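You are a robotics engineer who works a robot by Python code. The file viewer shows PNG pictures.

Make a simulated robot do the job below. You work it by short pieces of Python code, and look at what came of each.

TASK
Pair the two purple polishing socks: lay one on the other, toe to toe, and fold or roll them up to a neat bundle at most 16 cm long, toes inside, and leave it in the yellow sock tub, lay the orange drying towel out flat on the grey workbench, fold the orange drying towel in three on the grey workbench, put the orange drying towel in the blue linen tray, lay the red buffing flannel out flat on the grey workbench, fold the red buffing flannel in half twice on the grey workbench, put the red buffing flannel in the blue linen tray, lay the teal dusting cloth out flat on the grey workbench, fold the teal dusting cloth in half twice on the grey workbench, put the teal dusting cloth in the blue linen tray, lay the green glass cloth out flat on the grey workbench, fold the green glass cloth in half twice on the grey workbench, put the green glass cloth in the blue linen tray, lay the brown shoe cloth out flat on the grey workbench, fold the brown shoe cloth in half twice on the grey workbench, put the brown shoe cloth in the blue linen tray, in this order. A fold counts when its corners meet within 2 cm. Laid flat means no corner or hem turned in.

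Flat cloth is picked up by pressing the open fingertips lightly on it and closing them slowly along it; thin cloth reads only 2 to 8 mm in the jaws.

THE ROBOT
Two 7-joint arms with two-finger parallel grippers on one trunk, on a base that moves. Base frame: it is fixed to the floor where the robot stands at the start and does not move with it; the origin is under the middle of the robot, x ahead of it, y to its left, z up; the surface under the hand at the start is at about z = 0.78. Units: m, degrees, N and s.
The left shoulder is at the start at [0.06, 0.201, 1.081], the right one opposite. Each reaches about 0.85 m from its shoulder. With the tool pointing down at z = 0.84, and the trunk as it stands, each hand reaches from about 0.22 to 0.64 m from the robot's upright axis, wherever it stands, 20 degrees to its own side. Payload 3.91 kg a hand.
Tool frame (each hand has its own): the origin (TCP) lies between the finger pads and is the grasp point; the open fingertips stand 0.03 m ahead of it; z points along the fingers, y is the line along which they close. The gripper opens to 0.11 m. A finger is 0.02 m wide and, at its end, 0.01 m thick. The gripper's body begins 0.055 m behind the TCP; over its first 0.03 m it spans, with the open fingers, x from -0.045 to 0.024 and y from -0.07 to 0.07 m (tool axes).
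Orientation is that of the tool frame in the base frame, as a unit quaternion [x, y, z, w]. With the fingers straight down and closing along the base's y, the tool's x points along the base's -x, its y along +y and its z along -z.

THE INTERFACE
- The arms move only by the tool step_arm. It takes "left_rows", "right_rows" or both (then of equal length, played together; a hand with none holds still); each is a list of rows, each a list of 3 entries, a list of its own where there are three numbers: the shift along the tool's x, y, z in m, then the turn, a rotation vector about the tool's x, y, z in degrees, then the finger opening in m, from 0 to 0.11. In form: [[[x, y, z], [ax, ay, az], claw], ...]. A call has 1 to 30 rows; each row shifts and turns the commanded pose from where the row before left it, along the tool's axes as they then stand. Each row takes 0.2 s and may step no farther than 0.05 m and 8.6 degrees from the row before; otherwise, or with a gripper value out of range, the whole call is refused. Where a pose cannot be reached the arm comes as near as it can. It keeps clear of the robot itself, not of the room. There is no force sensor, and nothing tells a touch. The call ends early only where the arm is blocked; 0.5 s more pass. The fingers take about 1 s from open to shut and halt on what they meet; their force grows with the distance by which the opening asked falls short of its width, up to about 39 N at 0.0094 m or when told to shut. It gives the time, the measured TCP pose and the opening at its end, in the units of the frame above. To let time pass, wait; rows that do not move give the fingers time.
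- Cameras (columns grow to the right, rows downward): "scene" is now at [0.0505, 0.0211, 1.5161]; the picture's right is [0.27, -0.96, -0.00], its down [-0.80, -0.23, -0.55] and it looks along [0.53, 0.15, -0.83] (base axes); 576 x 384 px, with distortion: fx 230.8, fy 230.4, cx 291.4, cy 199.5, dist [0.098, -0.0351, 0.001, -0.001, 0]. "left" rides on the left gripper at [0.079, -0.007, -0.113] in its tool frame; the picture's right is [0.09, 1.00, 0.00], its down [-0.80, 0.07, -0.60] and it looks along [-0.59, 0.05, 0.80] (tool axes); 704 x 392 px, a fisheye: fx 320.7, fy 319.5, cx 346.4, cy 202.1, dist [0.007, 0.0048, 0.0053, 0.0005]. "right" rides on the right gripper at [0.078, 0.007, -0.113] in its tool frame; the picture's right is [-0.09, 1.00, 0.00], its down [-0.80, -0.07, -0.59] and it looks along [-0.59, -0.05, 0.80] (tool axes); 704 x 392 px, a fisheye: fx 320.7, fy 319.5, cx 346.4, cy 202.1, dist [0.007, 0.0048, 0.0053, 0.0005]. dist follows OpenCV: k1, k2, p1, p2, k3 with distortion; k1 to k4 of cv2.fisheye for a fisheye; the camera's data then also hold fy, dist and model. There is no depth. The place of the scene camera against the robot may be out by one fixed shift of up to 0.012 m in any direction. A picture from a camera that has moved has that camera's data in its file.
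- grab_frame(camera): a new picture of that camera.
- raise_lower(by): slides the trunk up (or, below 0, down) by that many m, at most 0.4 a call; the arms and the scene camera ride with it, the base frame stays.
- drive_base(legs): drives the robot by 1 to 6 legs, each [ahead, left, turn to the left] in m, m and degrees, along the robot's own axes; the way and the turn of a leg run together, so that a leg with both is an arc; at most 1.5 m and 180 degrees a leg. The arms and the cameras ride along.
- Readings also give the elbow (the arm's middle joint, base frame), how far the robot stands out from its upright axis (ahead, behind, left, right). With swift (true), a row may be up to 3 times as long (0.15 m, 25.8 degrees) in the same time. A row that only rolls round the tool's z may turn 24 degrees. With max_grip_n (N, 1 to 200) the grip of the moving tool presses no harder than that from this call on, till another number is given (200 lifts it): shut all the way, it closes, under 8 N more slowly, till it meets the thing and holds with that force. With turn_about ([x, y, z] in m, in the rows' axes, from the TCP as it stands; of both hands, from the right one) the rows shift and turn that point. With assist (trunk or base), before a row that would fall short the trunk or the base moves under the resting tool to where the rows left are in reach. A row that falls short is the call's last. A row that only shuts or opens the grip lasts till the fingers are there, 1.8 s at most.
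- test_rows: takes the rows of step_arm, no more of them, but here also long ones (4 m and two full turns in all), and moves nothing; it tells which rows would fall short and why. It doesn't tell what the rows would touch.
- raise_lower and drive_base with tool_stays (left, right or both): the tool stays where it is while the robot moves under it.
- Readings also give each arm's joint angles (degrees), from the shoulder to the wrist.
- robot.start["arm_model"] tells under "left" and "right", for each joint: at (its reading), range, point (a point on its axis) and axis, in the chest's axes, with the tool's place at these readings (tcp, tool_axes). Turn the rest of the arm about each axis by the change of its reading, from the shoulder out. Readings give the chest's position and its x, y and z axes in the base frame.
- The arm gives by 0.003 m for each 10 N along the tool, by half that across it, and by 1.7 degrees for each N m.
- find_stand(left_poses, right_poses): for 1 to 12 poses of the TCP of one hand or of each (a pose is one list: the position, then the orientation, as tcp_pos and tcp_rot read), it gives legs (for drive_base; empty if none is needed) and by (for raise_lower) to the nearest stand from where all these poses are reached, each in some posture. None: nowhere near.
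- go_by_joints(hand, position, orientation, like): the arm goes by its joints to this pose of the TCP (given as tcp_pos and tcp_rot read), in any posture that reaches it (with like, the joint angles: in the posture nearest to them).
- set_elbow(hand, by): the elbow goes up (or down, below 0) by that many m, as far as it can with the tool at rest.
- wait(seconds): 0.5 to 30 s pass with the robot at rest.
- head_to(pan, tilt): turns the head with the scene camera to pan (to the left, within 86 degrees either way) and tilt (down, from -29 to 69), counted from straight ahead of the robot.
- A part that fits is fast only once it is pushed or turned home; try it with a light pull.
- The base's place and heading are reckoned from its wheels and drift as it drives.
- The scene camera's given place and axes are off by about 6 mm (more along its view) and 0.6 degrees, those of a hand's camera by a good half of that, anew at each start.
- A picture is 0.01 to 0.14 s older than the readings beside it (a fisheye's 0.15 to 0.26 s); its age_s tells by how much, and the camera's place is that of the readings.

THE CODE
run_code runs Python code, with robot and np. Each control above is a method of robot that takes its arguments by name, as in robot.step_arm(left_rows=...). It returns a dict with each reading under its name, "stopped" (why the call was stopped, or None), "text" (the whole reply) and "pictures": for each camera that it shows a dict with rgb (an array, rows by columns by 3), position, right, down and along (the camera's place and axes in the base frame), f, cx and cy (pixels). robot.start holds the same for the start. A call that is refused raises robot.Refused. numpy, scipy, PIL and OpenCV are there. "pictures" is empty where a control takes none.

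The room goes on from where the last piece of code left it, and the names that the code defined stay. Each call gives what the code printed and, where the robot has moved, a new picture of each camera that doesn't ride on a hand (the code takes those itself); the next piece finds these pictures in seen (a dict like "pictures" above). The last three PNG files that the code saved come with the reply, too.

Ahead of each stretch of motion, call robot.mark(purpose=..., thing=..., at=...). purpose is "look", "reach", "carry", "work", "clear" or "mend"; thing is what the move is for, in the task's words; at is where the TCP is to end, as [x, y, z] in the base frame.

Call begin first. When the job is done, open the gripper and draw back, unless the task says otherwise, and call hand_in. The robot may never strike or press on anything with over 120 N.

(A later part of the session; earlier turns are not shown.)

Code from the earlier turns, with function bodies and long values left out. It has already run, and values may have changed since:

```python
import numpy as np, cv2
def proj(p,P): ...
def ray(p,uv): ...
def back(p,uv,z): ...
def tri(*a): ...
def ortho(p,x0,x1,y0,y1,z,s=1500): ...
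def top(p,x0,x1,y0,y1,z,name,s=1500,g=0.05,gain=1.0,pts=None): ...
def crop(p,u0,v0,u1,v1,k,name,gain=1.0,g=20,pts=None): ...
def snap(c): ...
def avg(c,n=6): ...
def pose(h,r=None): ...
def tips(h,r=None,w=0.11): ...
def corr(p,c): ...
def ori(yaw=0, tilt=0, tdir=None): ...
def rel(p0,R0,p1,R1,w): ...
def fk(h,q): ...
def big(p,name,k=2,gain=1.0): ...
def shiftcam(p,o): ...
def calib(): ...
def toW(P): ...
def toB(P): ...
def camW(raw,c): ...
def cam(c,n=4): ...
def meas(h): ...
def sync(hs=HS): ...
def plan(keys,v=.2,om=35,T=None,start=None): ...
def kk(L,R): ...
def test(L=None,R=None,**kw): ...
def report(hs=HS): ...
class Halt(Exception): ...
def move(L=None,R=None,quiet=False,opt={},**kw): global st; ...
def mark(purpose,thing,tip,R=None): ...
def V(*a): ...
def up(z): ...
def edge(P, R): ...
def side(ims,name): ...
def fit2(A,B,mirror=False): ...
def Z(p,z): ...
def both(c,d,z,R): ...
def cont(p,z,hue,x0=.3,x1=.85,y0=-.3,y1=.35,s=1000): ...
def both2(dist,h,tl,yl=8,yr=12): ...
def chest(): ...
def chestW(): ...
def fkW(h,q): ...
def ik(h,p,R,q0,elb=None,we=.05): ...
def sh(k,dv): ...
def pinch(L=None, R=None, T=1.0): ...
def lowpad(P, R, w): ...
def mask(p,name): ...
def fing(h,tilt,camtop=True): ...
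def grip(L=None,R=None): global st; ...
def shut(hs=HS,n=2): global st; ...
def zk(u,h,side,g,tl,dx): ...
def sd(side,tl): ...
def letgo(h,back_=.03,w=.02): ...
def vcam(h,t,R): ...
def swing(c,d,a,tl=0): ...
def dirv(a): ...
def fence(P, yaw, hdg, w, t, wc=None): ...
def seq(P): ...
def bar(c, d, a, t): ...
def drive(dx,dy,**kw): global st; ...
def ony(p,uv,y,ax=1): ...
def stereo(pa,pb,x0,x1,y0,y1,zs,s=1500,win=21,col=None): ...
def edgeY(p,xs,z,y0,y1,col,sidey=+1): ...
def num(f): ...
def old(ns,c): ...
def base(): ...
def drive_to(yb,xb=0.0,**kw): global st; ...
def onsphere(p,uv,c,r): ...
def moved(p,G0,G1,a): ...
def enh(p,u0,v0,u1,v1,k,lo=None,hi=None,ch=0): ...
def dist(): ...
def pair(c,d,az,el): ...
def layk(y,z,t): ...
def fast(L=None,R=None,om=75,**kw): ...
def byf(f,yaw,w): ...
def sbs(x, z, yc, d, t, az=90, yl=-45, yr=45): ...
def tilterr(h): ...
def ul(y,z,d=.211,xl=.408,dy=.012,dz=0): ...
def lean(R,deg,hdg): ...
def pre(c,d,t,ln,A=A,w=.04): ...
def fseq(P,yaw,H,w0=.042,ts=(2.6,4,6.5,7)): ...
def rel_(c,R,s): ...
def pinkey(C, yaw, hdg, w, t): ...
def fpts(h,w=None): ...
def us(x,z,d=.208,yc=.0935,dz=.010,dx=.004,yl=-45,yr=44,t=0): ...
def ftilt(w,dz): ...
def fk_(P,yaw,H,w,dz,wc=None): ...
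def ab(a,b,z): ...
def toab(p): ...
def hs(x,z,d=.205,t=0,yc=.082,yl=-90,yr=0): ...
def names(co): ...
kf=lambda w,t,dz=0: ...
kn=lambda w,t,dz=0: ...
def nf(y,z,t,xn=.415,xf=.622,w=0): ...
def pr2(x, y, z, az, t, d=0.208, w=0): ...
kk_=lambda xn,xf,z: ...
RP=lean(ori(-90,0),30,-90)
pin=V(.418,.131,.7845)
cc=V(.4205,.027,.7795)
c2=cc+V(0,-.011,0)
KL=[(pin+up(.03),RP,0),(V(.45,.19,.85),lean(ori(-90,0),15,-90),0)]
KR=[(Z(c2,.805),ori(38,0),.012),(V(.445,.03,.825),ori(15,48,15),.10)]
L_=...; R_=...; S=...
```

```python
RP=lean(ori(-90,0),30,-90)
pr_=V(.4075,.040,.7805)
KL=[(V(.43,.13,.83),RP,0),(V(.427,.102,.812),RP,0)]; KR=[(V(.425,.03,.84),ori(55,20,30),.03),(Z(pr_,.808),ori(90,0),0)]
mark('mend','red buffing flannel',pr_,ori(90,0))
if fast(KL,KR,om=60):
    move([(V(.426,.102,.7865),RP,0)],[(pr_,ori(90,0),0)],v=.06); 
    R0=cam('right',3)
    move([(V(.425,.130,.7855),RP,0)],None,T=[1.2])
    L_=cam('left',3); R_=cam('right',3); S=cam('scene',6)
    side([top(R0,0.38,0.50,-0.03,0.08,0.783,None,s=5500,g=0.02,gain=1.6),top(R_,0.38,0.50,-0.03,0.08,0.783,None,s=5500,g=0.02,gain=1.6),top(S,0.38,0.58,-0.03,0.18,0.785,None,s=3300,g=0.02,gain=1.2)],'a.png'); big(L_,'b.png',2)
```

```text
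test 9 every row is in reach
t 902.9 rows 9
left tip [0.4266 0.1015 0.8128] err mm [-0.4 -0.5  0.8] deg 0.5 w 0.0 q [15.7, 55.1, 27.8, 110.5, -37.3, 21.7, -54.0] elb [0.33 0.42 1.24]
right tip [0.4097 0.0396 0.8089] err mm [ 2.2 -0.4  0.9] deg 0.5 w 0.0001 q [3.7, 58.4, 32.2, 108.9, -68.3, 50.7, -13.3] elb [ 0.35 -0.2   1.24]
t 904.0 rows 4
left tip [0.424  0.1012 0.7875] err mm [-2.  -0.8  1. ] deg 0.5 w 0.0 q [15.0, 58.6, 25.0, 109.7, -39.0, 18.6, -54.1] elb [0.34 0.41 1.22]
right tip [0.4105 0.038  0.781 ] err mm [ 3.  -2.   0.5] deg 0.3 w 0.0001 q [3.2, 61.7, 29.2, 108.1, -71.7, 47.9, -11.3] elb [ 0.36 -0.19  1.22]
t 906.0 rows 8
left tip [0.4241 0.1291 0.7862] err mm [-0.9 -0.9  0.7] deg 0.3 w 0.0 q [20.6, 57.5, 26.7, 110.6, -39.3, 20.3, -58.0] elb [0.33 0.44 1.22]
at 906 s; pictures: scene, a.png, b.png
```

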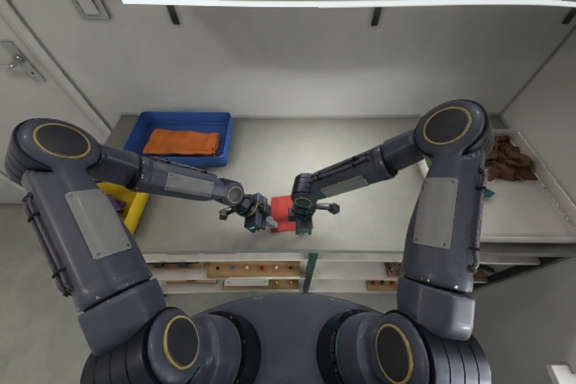

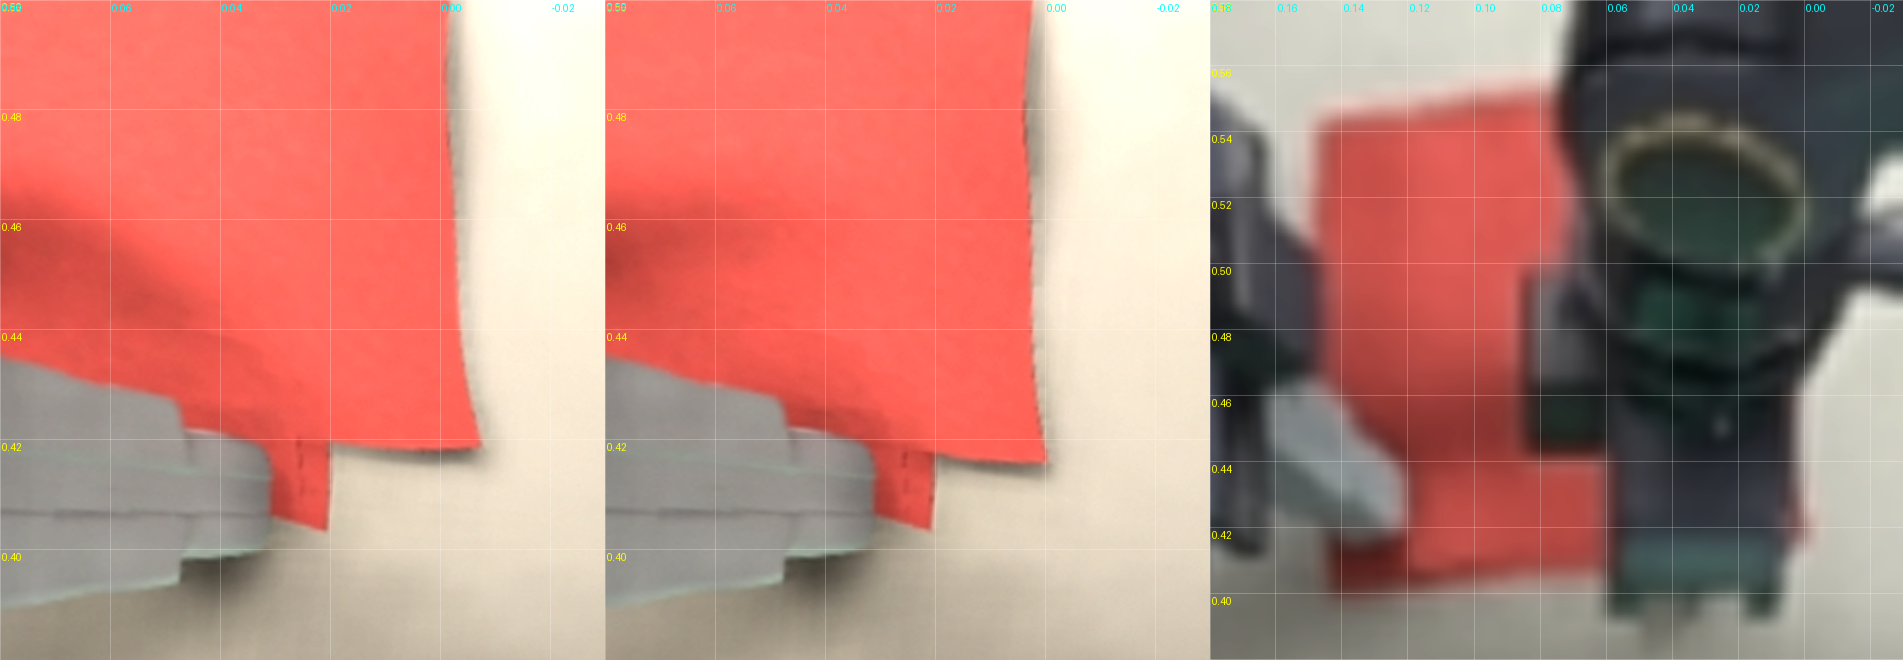

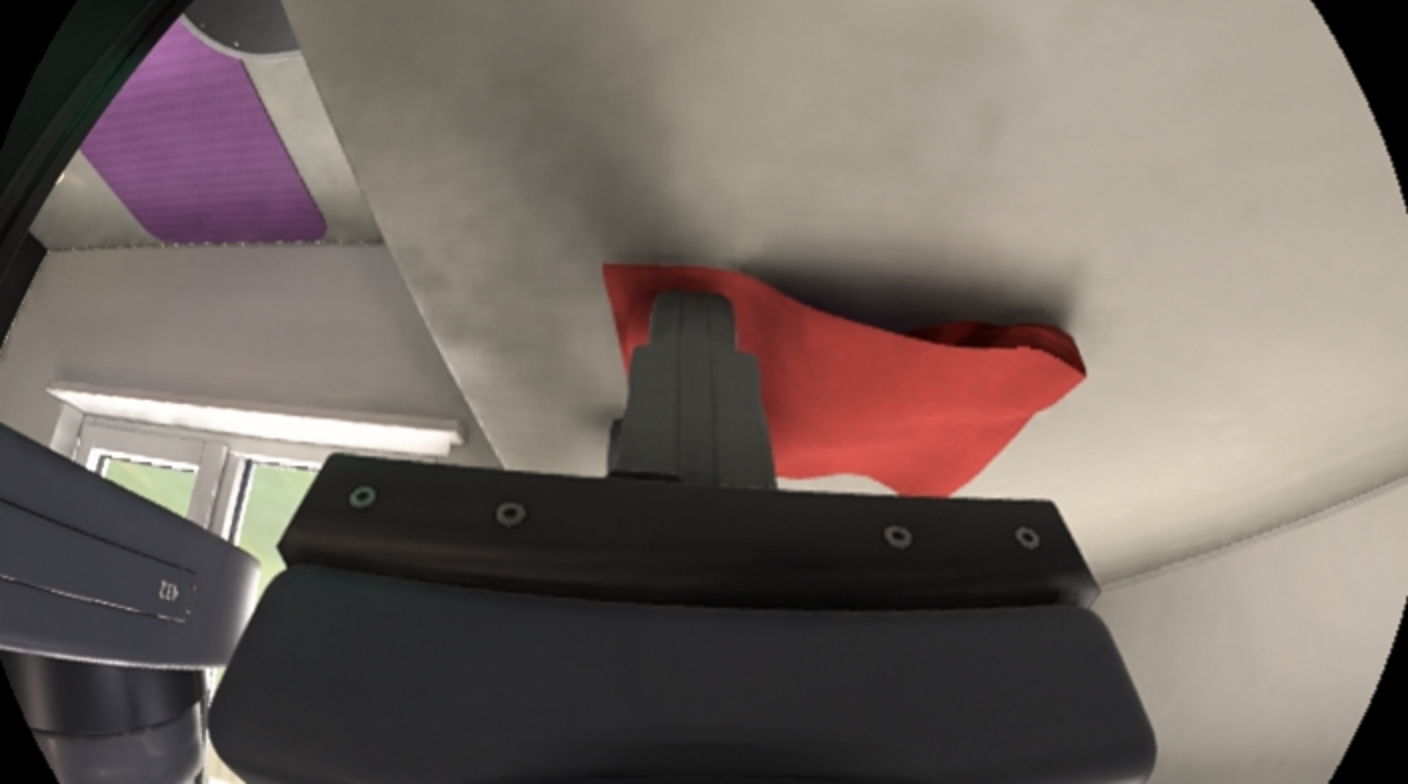

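```python
mark('mend','red buffing flannel',V(.422,.033,.782),ori(90,0))
pl=V(.425,.130,.7825)
move([(pl,RP,0)]*3,[(Z(pr_,.80),ori(90,0),0),(V(.424,.009,.798),ori(90,0),0),(V(.424,.009,.7775),ori(90,0),0)],T=[.3,.5,.5],quiet=True); report()
move(None,[(V(.422,.020,.778),ori(90,0),0),(V(.419,.034,.7795),ori(90,0),0)],T=[.5,.6])
L_=cam('left',3); R_=cam('right',3); S=cam('scene',6)
side([top(R_,0.38,0.52,-0.03,0.08,0.783,None,s=5500,g=0.02,gain=1.6),top(S,0.38,0.58,-0.03,0.18,0.785,None,s=3800,g=0.02,gain=1.2)],'a.png'); big(L_,'b.png',2)
```

```text
left tip [0.4243 0.1293 0.786 ] err mm [-0.7 -0.7  3.5] deg 0.3 w 0.0 q [20.7, 57.8, 26.5, 110.4, -39.4, 20.0, -58.2] elb [0.33 0.44 1.22]
right tip [0.4272 0.0087 0.7808] err mm [ 3.2 -0.3  3.3] deg 0.3 w 0.0001 q [8.0, 60.4, 29.2, 107.0, -71.3, 47.8, -17.3] elb [ 0.36 -0.21  1.23]
t 909.9 rows 7
right tip [0.423  0.0338 0.7807] err mm [ 4.  -0.2  1.2] deg 0.3 w 0.0001 q [4.1, 62.1, 29.1, 106.0, -71.2, 48.5, -13.7] elb [ 0.36 -0.2   1.22]
at 910 s; pictures: scene, a.png, b.png
```

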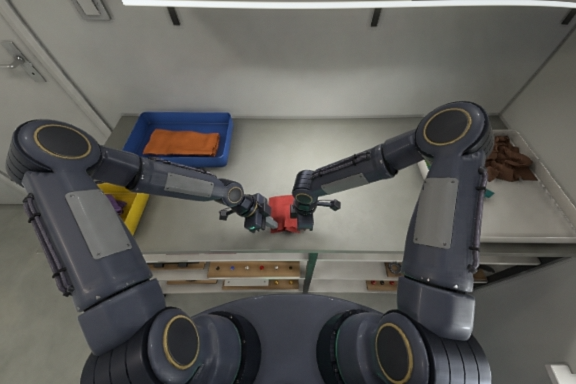

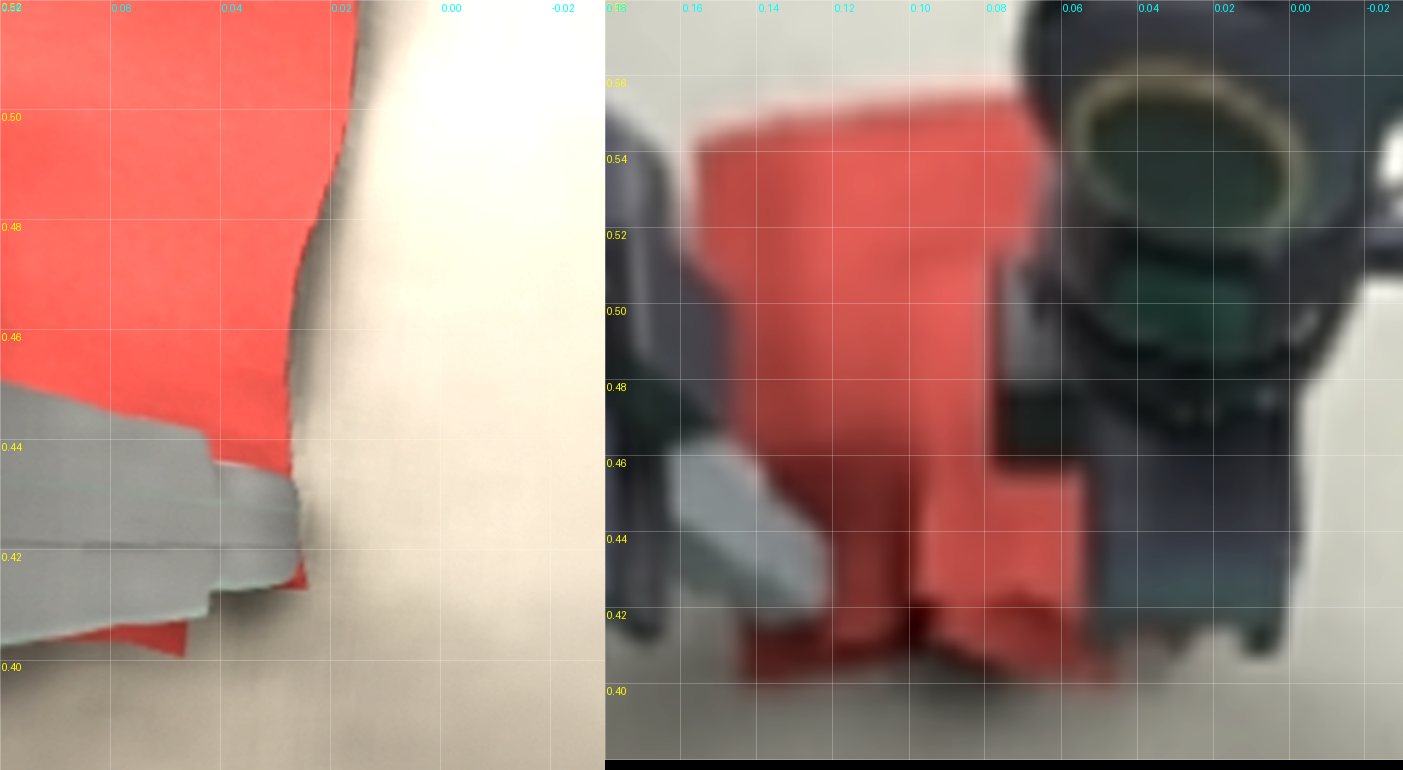

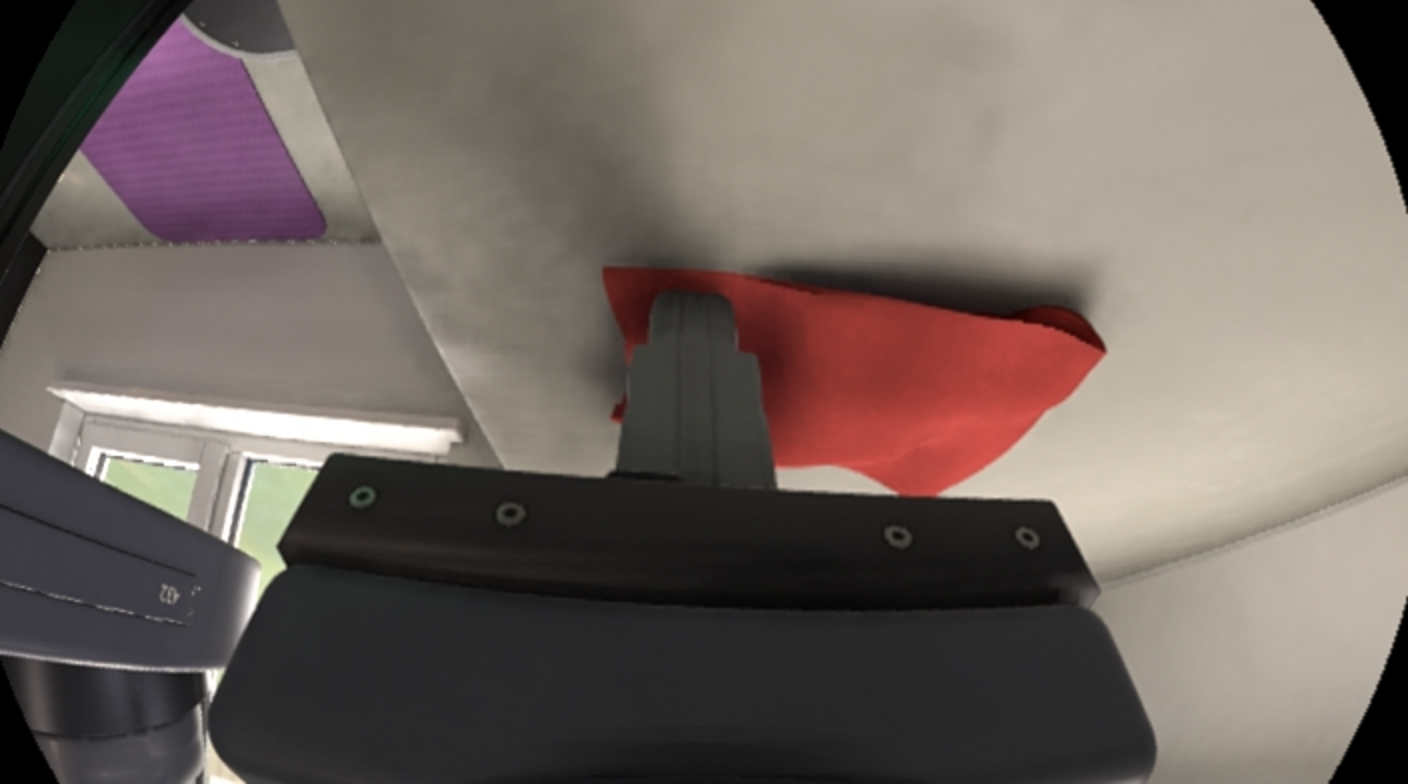

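```python
mark('mend','red buffing flannel',V(.425,.153,.783),RP)
move([(V(.424,.153,.783),RP,0)],None,T=[.9],quiet=True)
KL=[(V(.424,.156,.81),RP,0),(V(.46,.22,.86),lean(ori(-90,0),10,-90),.03)]; KR=[(V(.419,.034,.805),ori(90,0),0),(V(.44,.055,.835),ori(30,12,30),.036)]
fast(KL,KR,om=60)
L_=cam('left',3); R_=cam('right',4); S=cam('scene',6)
side([top(R_,0.38,0.52,-0.01,0.13,0.782,None,s=5500,g=0.02,gain=1.6),top(S,0.38,0.58,-0.02,0.19,0.785,None,s=3800,g=0.02,gain=1.2)],'a.png'); big(R_,'b.png',2,gain=1.3)
```

```text
test 8 every row is in reach
t 913.5 rows 8
left tip [0.4589 0.2199 0.8621] err mm [-1.1 -0.1  2.1] deg 0.1 w 0.03 q [14.8, 42.0, 24.7, 105.9, -40.5, 43.1, -53.9] elb [0.28 0.42 1.3 ]
right tip [0.4425 0.0551 0.8361] err mm [2.5 0.1 1.1] deg 0.3 w 0.0361 q [-4.5, 50.4, 22.0, 112.0, -71.1, 35.4, 51.8] elb [ 0.32 -0.17  1.29]
at 913 s; pictures: scene, a.png, b.png
```

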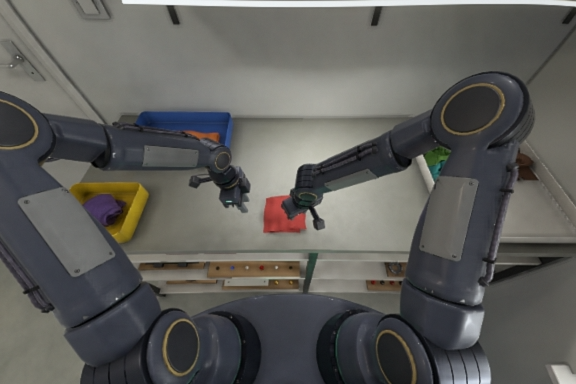

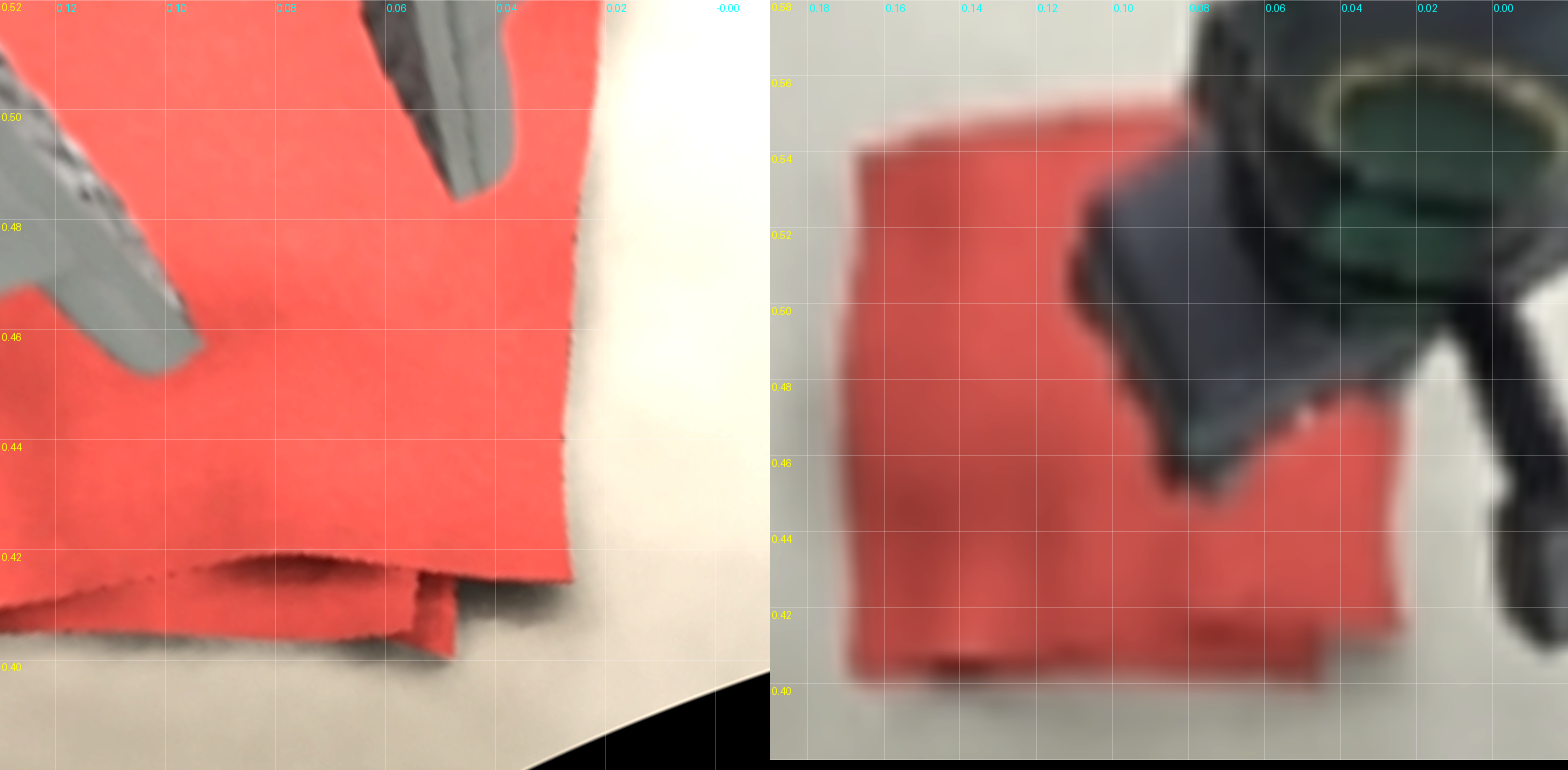

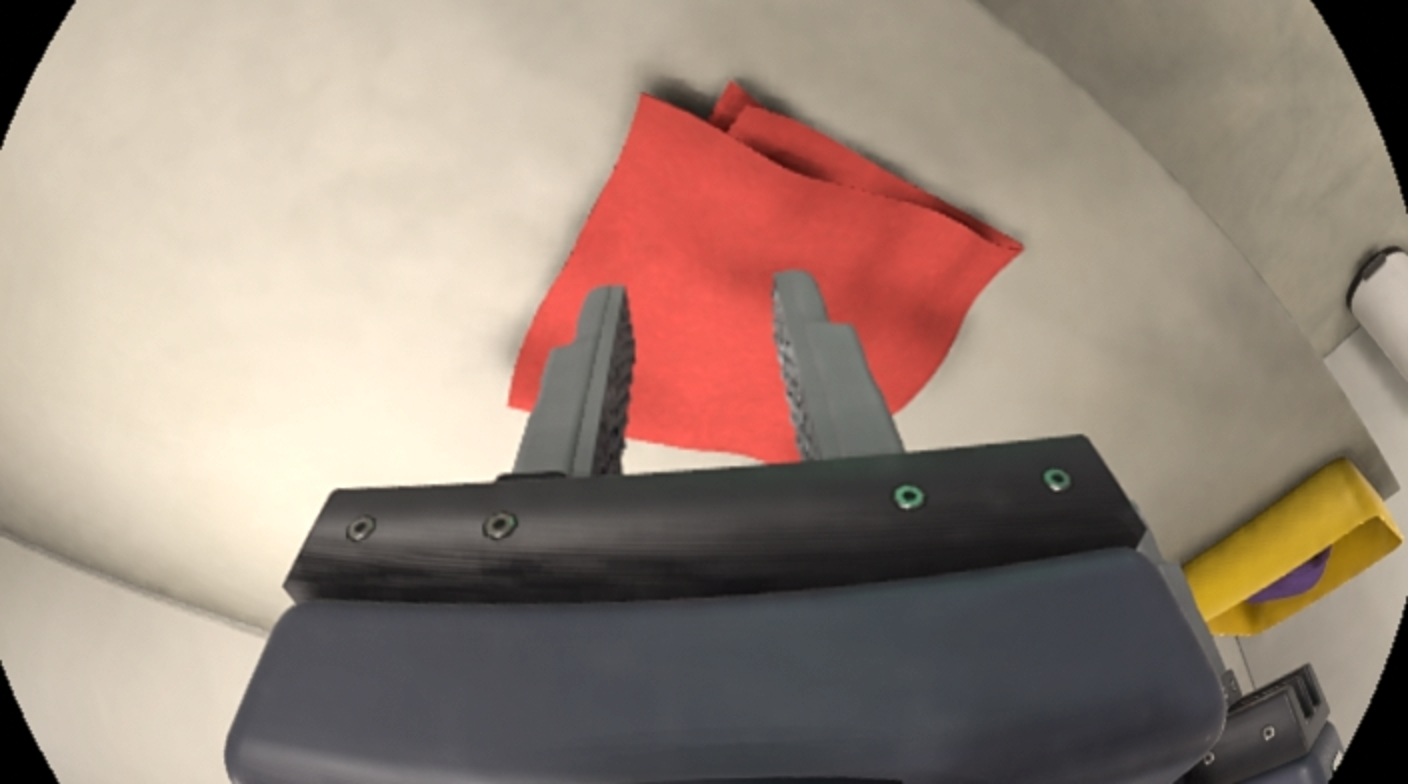

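```python
RPr=lean(ori(90,0),28,90)
pr_=V(.4015,.074,.7815)
KL=[(V(.435,.15,.84),ori(-90,0),0),(V(.424,.132,.815),lean(ori(-90,0),8,-90),0)]; KR=[(V(.415,.06,.825),lean(ori(65,0),15,90),0),(Z(pr_,.808),RPr,0)]
mark('mend','red buffing flannel',V(.424,.16,.78),ori(-90,0))
if fast(KL,KR,om=60):
    R0=cam('right',3); L0=cam('left',3)
    side([top(R0,0.38,0.46,0.0,0.12,0.783,None,s=6000,g=0.02,gain=1.6,pts=[V(pr_[0]+.003+dx,pr_[1]-.009,.783) for dx in(-.007,.007)]),top(L0,0.38,0.46,0.09,0.19,0.783,None,s=6000,g=0.02,gain=1.2)],'a.png')
```

```text
test 7 every row is in reach
t 915.3 rows 7
left tip [0.4233 0.1306 0.8153] err mm [-0.7 -1.4  0.3] deg 0.3 w 0.0 q [-1.6, 51.3, 18.4, 109.3, -50.8, 34.7, -30.7] elb [0.33 0.35 1.28]
right tip [0.4053 0.0716 0.8089] err mm [ 3.8 -2.4  0.9] deg 0.3 w 0.0 q [24.4, 61.8, 41.5, 114.5, -69.6, 29.5, -24.6] elb [ 0.34 -0.29  1.19]
at 915 s; pictures: scene, a.png
```

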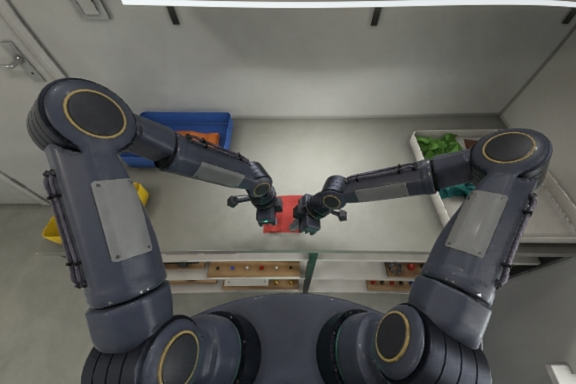

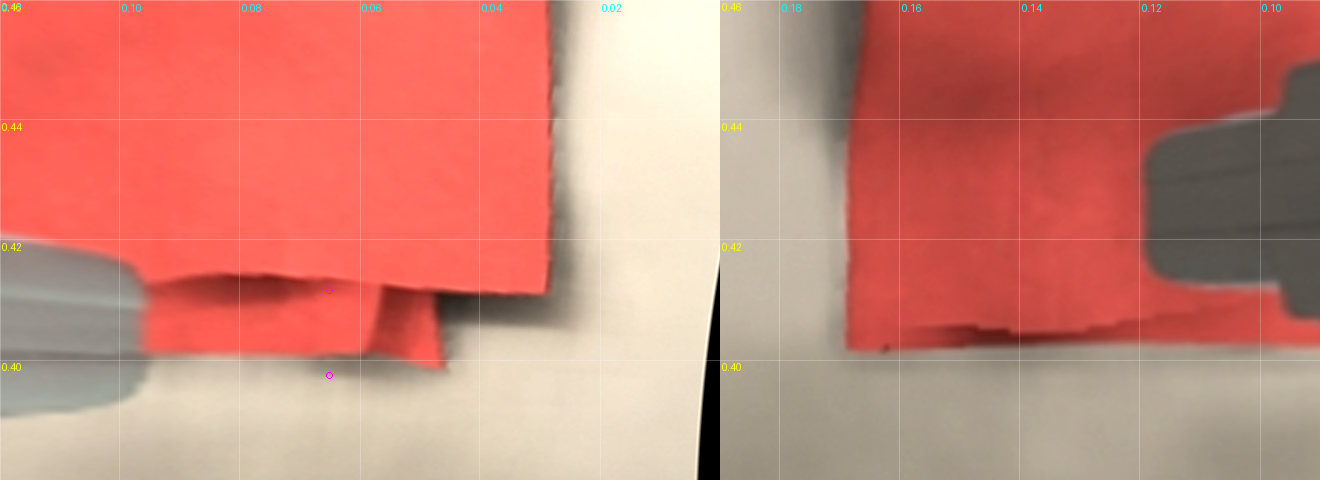

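```python
RL8=lean(ori(-90,0),8,-90); pr_=V(.4005,.076,.7805)
KL=[(V(.421,.117,.805),RL8,0),(V(.421,.117,.7785),RL8,0)]; KR=[(Z(pr_,.80),RPr,0),(pr_,RPr,0)]
if test(KL,KR):
    move(KL,KR,T=[.4,.6]); 
    move([(V(.419,.150,.7785),RL8,0)],None,T=[1.4])
    L_=cam('left',3); R_=cam('right',3); S=cam('scene',6)
    side([top(R_,0.38,0.50,0.0,0.12,0.783,None,s=5500,g=0.02,gain=1.6),top(S,0.38,0.58,-0.0,0.21,0.785,None,s=3800,g=0.02,gain=1.2)],'a.png'); big(L_,'b.png',2)
```

```text
test 4 every row is in reach
t 917.0 rows 7
left tip [0.4187 0.1162 0.7833] err mm [-2.3 -0.8  4.8] deg 0.3 w 0.0 q [-5.1, 56.8, 14.3, 108.1, -54.3, 29.9, -26.0] elb [0.35 0.33 1.27]
right tip [0.4022 0.0765 0.7855] err mm [1.7 0.5 5. ] deg 0.8 w 0.0 q [22.8, 64.3, 37.3, 113.7, -73.8, 25.7, -22.1] elb [ 0.35 -0.28  1.18]
t 919.1 rows 9
left tip [0.4182 0.1469 0.7823] err mm [-0.8 -3.1  3.8] deg 0.5 w 0.0 q [-0.5, 54.3, 13.9, 110.5, -54.8, 28.7, -29.8] elb [0.34 0.35 1.27]
at 919 s; pictures: scene, a.png, b.png
```

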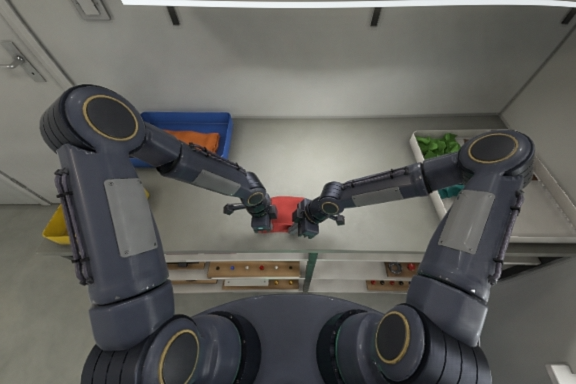

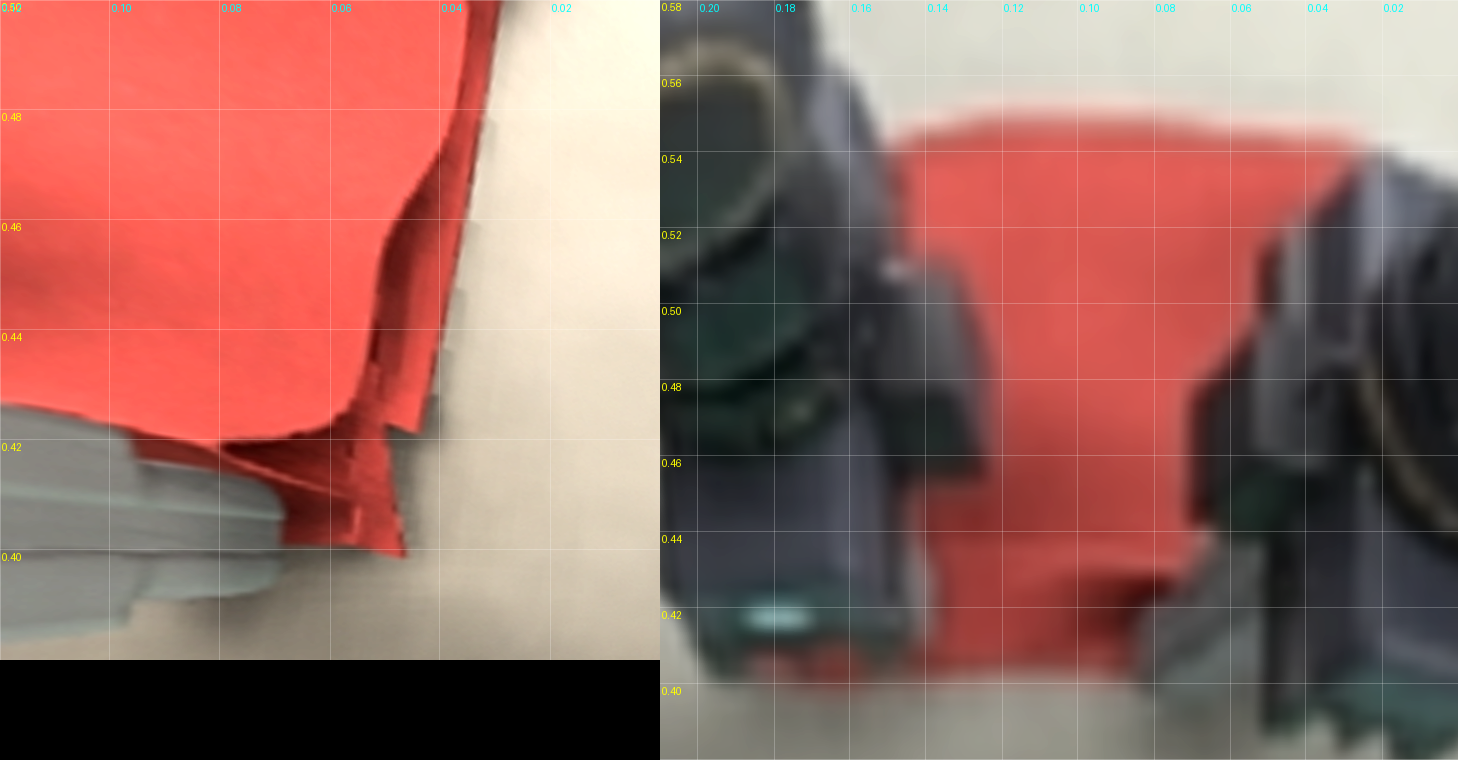

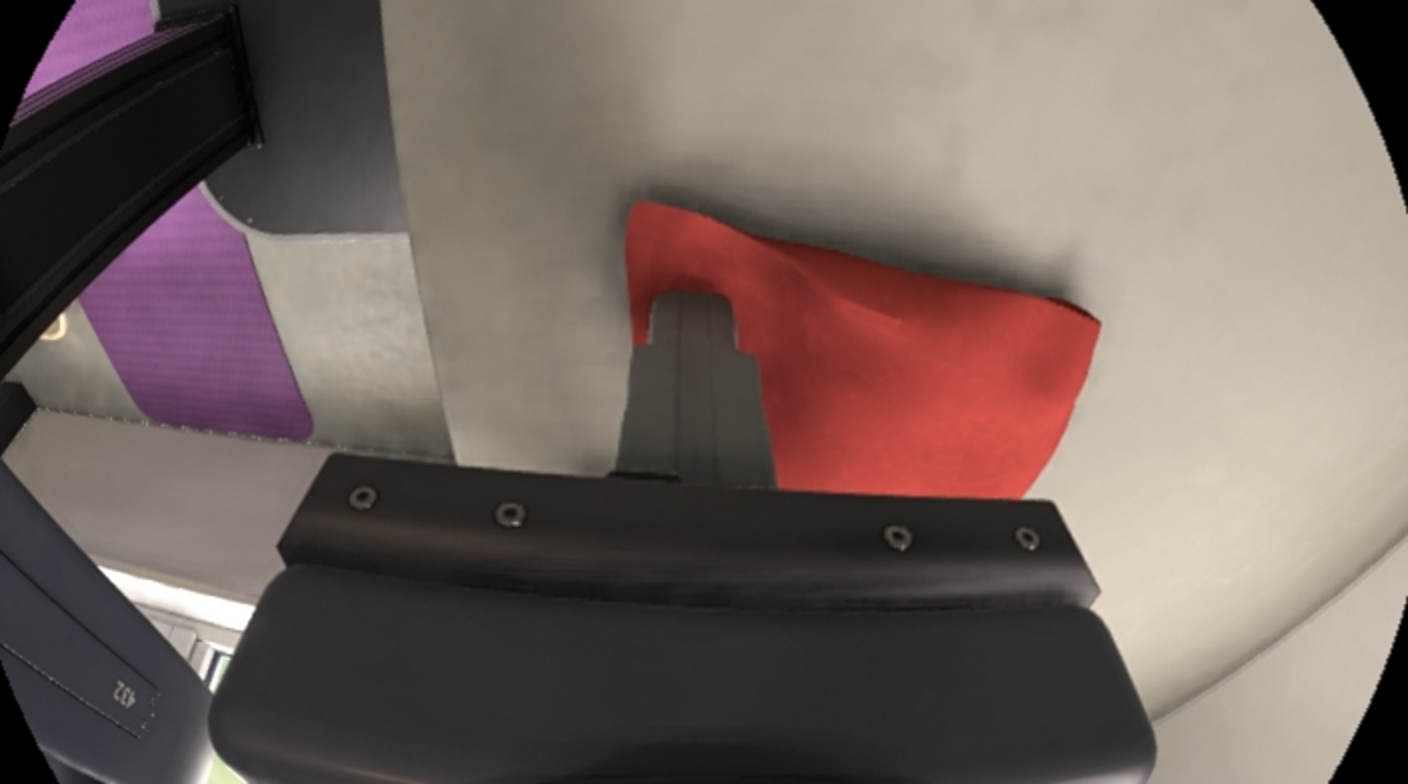

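```python
cr=back(L_,(636/2,201/2),.784); print('crease corner',np.round(cr,4))
mark('mend','red buffing flannel',V(.412,.075,.78),RPr)
move(None,[(V(.412,.074,.781),RPr,0)],T=[.7],quiet=True)
yc_=float(cr[1])-.014
move([(V(.419,.150,.795),RL8,0),(V(.414,yc_,.797),RL8,0),(V(.414,yc_,.777),RL8,0)],None,T=[.3,.3,.5],quiet=True); report(['left'])
KL=[(V(.414,yc_,.805),RL8,0),(V(.47,.22,.86),ori(-90,0),.04)]; KR=[(V(.412,.072,.805),RPr,0),(V(.445,.075,.84),ori(48,20,48),.05)]
fast(KL,KR,om=60)
L_=cam('left',3); R_=cam('right',5); S=cam('scene',6)
side([top(R_,0.38,0.48,0.01,0.12,0.782,None,s=7000,g=0.01,gain=1.6),top(S,0.38,0.58,-0.0,0.21,0.785,None,s=3800,g=0.02,gain=1.2)],'a.png'); big(R_,'b.png',2,gain=1.3)
```

```text
crease corner [0.4042 0.1833 0.784 ]
left tip [0.4126 0.1706 0.7824] err mm [-1.4  1.2  5.4] deg 0.4 w 0.0 q [1.6, 52.6, 12.9, 112.6, -55.4, 27.8, -31.4] elb [0.33 0.36 1.27]
test 6 every row is in reach
t 924.4 rows 6
left tip [0.4676 0.2206 0.862 ] err mm [-2.4  0.6  2. ] deg 0.2 w 0.0403 q [5.0, 44.1, 19.3, 102.7, -46.5, 49.1, -45.0] elb [0.3  0.39 1.3 ]
right tip [0.447  0.0752 0.8377] err mm [ 2.   0.2 -2.3] deg 0.2 w 0.0504 q [0.4, 50.5, 25.3, 114.4, -80.2, 27.7, 40.0] elb [ 0.33 -0.19  1.28]
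at 924 s; pictures: scene, a.png, b.png
```

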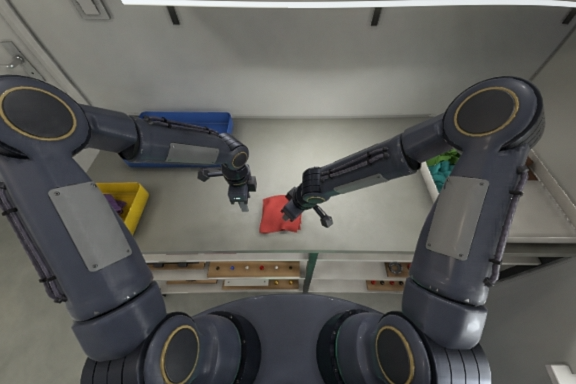

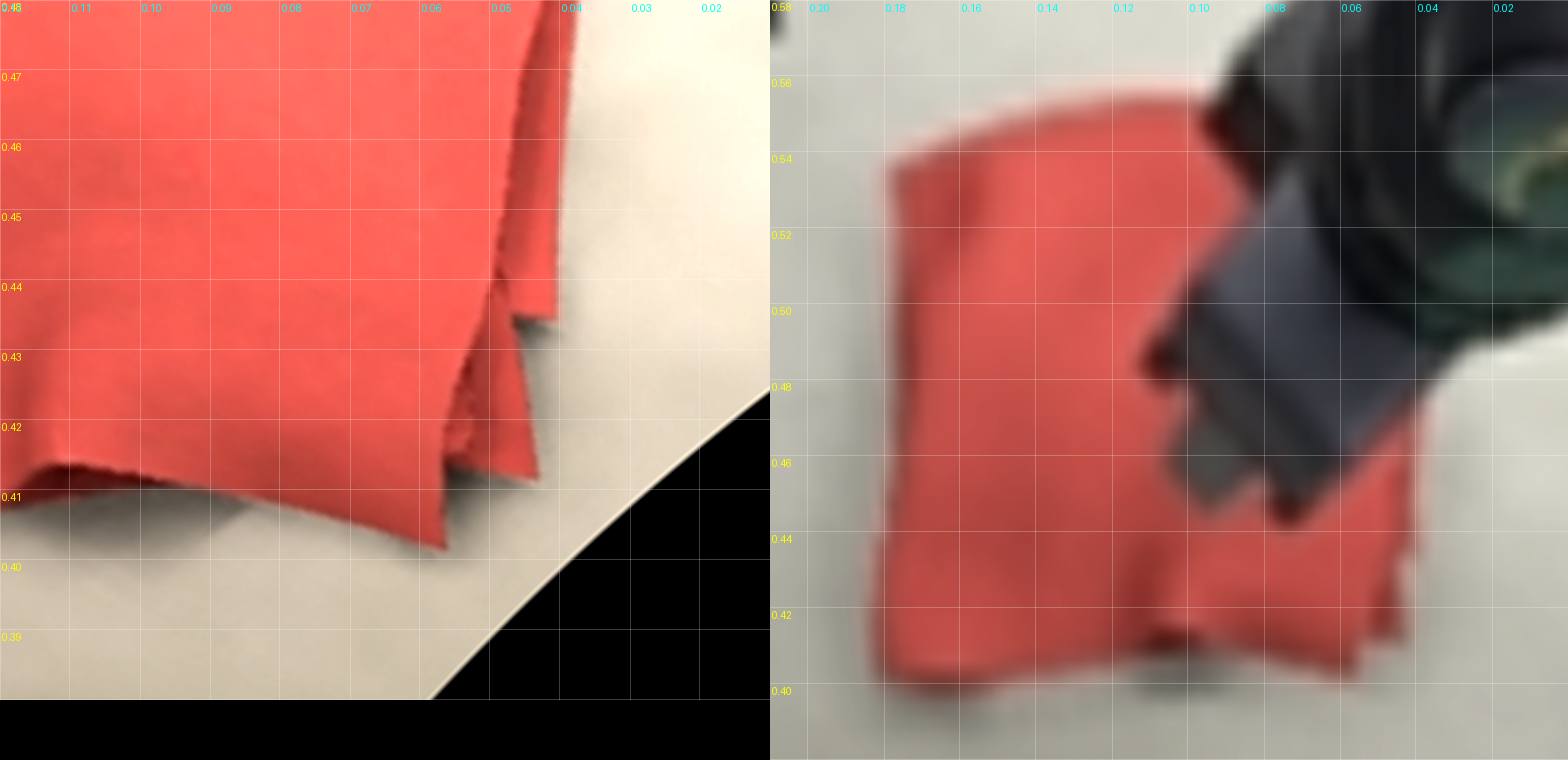

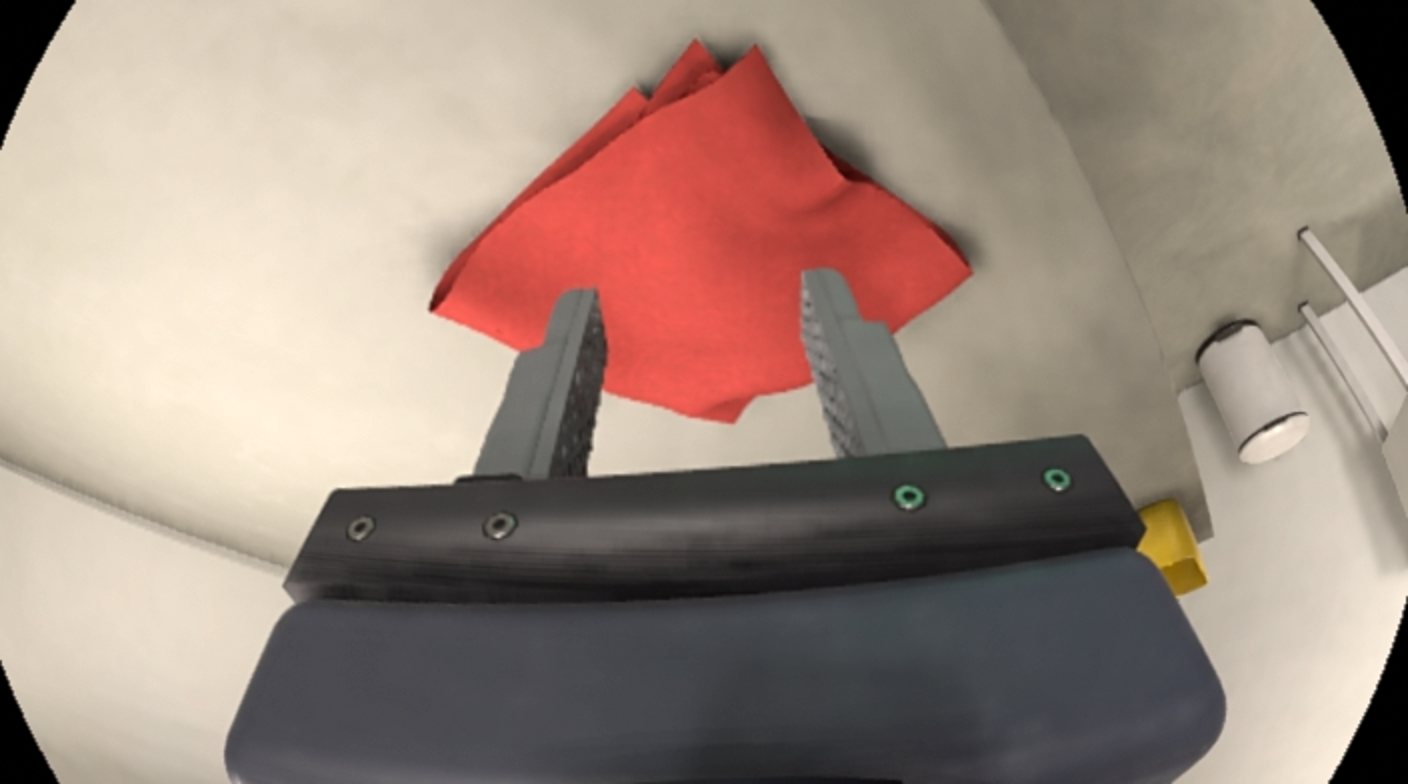

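```python
RR2=lean(ori(81,0),26,81); RP=lean(ori(-90,0),30,-90)
cT=V(.416,.048,0); cB_=V(.452,.042,0); mid=(cT+cB_)/2+dirv(81)*.008; wq=.029
KL=[(V(.49,.12,.85),lean(ori(-90,0),22,-90),0),(V(.495,.068,.822),RP,0)]; KR=[(V(.436,.05,.825),lean(ori(70,0),24,70),wq),(Z(mid,.80),RR2,wq)]
mark('mend','red buffing flannel',Z(mid,.785),RR2)
if fast(KL,KR,om=60):
    R_=cam('right',4); S=cam('scene',6); L_=cam('left',3)
    pm,Rm=meas('right'); F=[Z(pm,.781)-dirv(81)*.008+dirv(-9)*s for s in(-wq/2-.007,-wq/2,wq/2,wq/2+.007)]
    side([top(R_,0.39,0.57,0.01,0.10,0.781,None,s=6000,g=0.01,gain=1.6,pts=F)],'a.png'); big(R_,'b.png',2,gain=1.3)
```

```text
test 6 every row is in reach
t 926.2 rows 6
left tip [0.4934 0.0684 0.823 ] err mm [-1.6  0.4  1. ] deg 0.2 w 0.0002 q [13.2, 61.7, 32.8, 95.1, -36.6, 32.1, -54.6] elb [0.36 0.4  1.2 ]
right tip [0.437  0.0529 0.8005] err mm [1.8 0.  0.5] deg 0.4 w 0.0286 q [22.6, 59.8, 37.2, 111.6, -69.5, 27.3, -17.9] elb [ 0.34 -0.28  1.2 ]
at 926 s; pictures: scene, a.png, b.png
```

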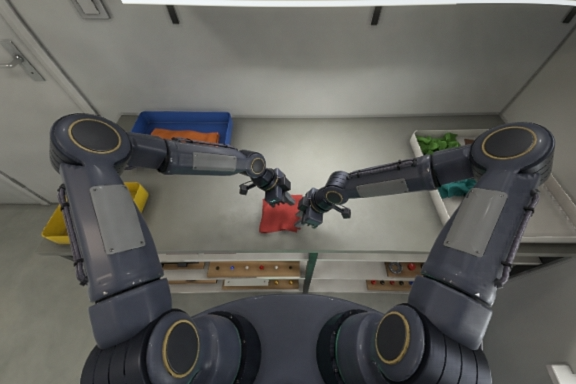

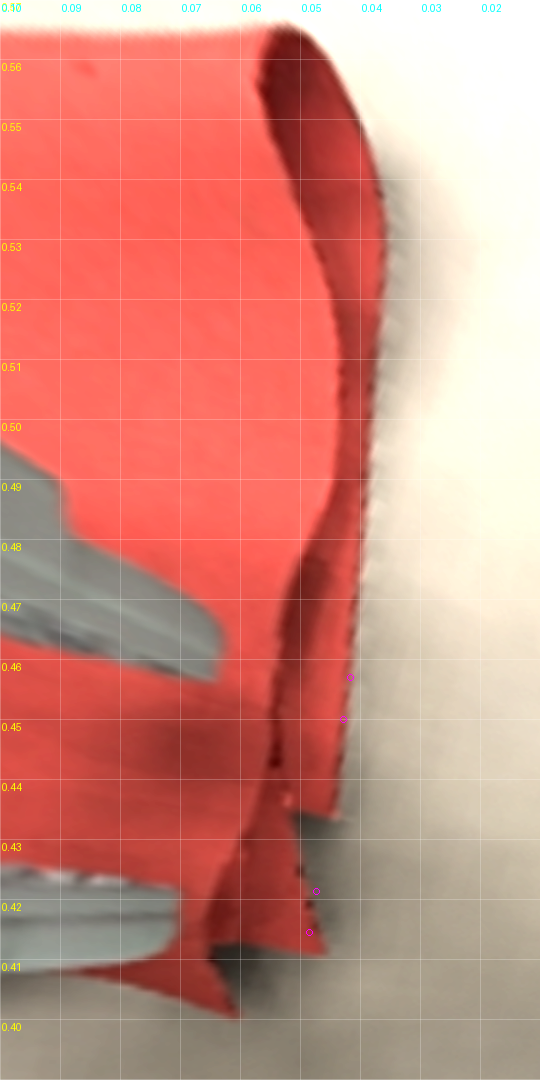

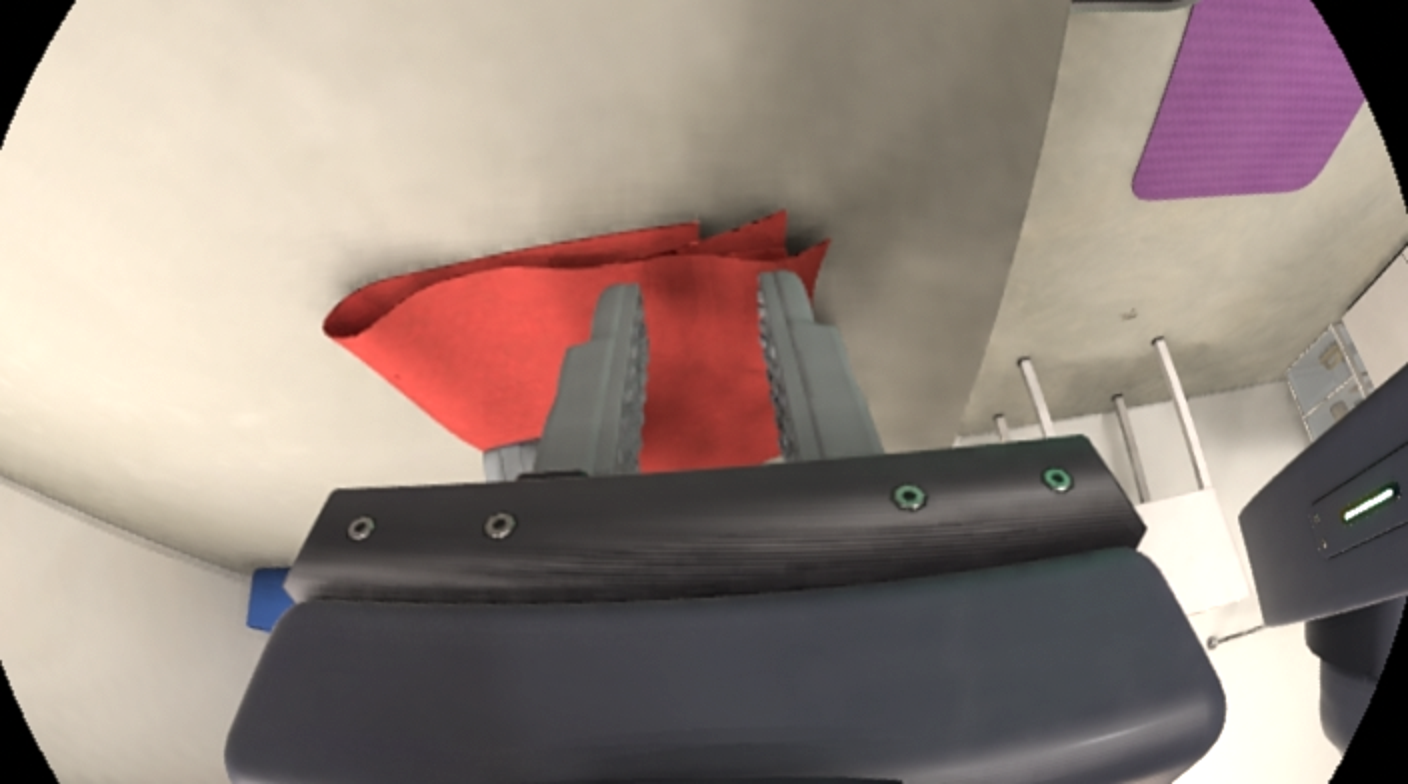

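```python
m0=Z(mid+V(-.001,.002,0),.7800); m1=m0+dirv(171)*.0065
pl=V(.497,.062,.7825)
move([(Z(pl,.805),RP,0),(pl,RP,0)],[(m0+up(.012),RR2,wq),(m0,RR2,wq)],T=[.4,.6],quiet=True); report()
move([(pl+V(.021,0,0),RP,0)],[(m1,RR2,wq-.013)],T=[.8])
R_=cam('right',4); S=cam('scene',6); L_=cam('left',3)
top(R_,0.39,0.57,0.01,0.10,0.783,'a.png',s=6000,g=0.01,gain=1.6); big(R_,'b.png',2,gain=1.3)
```

```text
left tip [0.4969 0.0617 0.7872] err mm [-0.1 -0.3  4.7] deg 0.3 w 0.0002 q [12.3, 66.9, 30.4, 92.3, -38.2, 29.2, -55.3] elb [0.37 0.39 1.18]
right tip [0.4363 0.0553 0.7866] err mm [2.1 0.4 6.6] deg 0.2 w 0.0285 q [21.5, 61.5, 34.6, 110.9, -72.0, 25.0, -16.5] elb [ 0.34 -0.28  1.2 ]
t 929.2 rows 6
left tip [0.5158 0.0613 0.7876] err mm [-2.2 -0.7  5.1] deg 0.5 w 0.0002 q [12.8, 68.8, 32.0, 87.3, -37.2, 33.0, -57.9] elb [0.37 0.39 1.17]
right tip [0.4316 0.0564 0.7855] err mm [3.8 0.5 5.5] deg 0.7 w 0.0146 q [21.3, 61.1, 34.0, 112.0, -72.9, 23.8, -15.4] elb [ 0.34 -0.28  1.19]
at 929 s; pictures: scene, a.png, b.png
```

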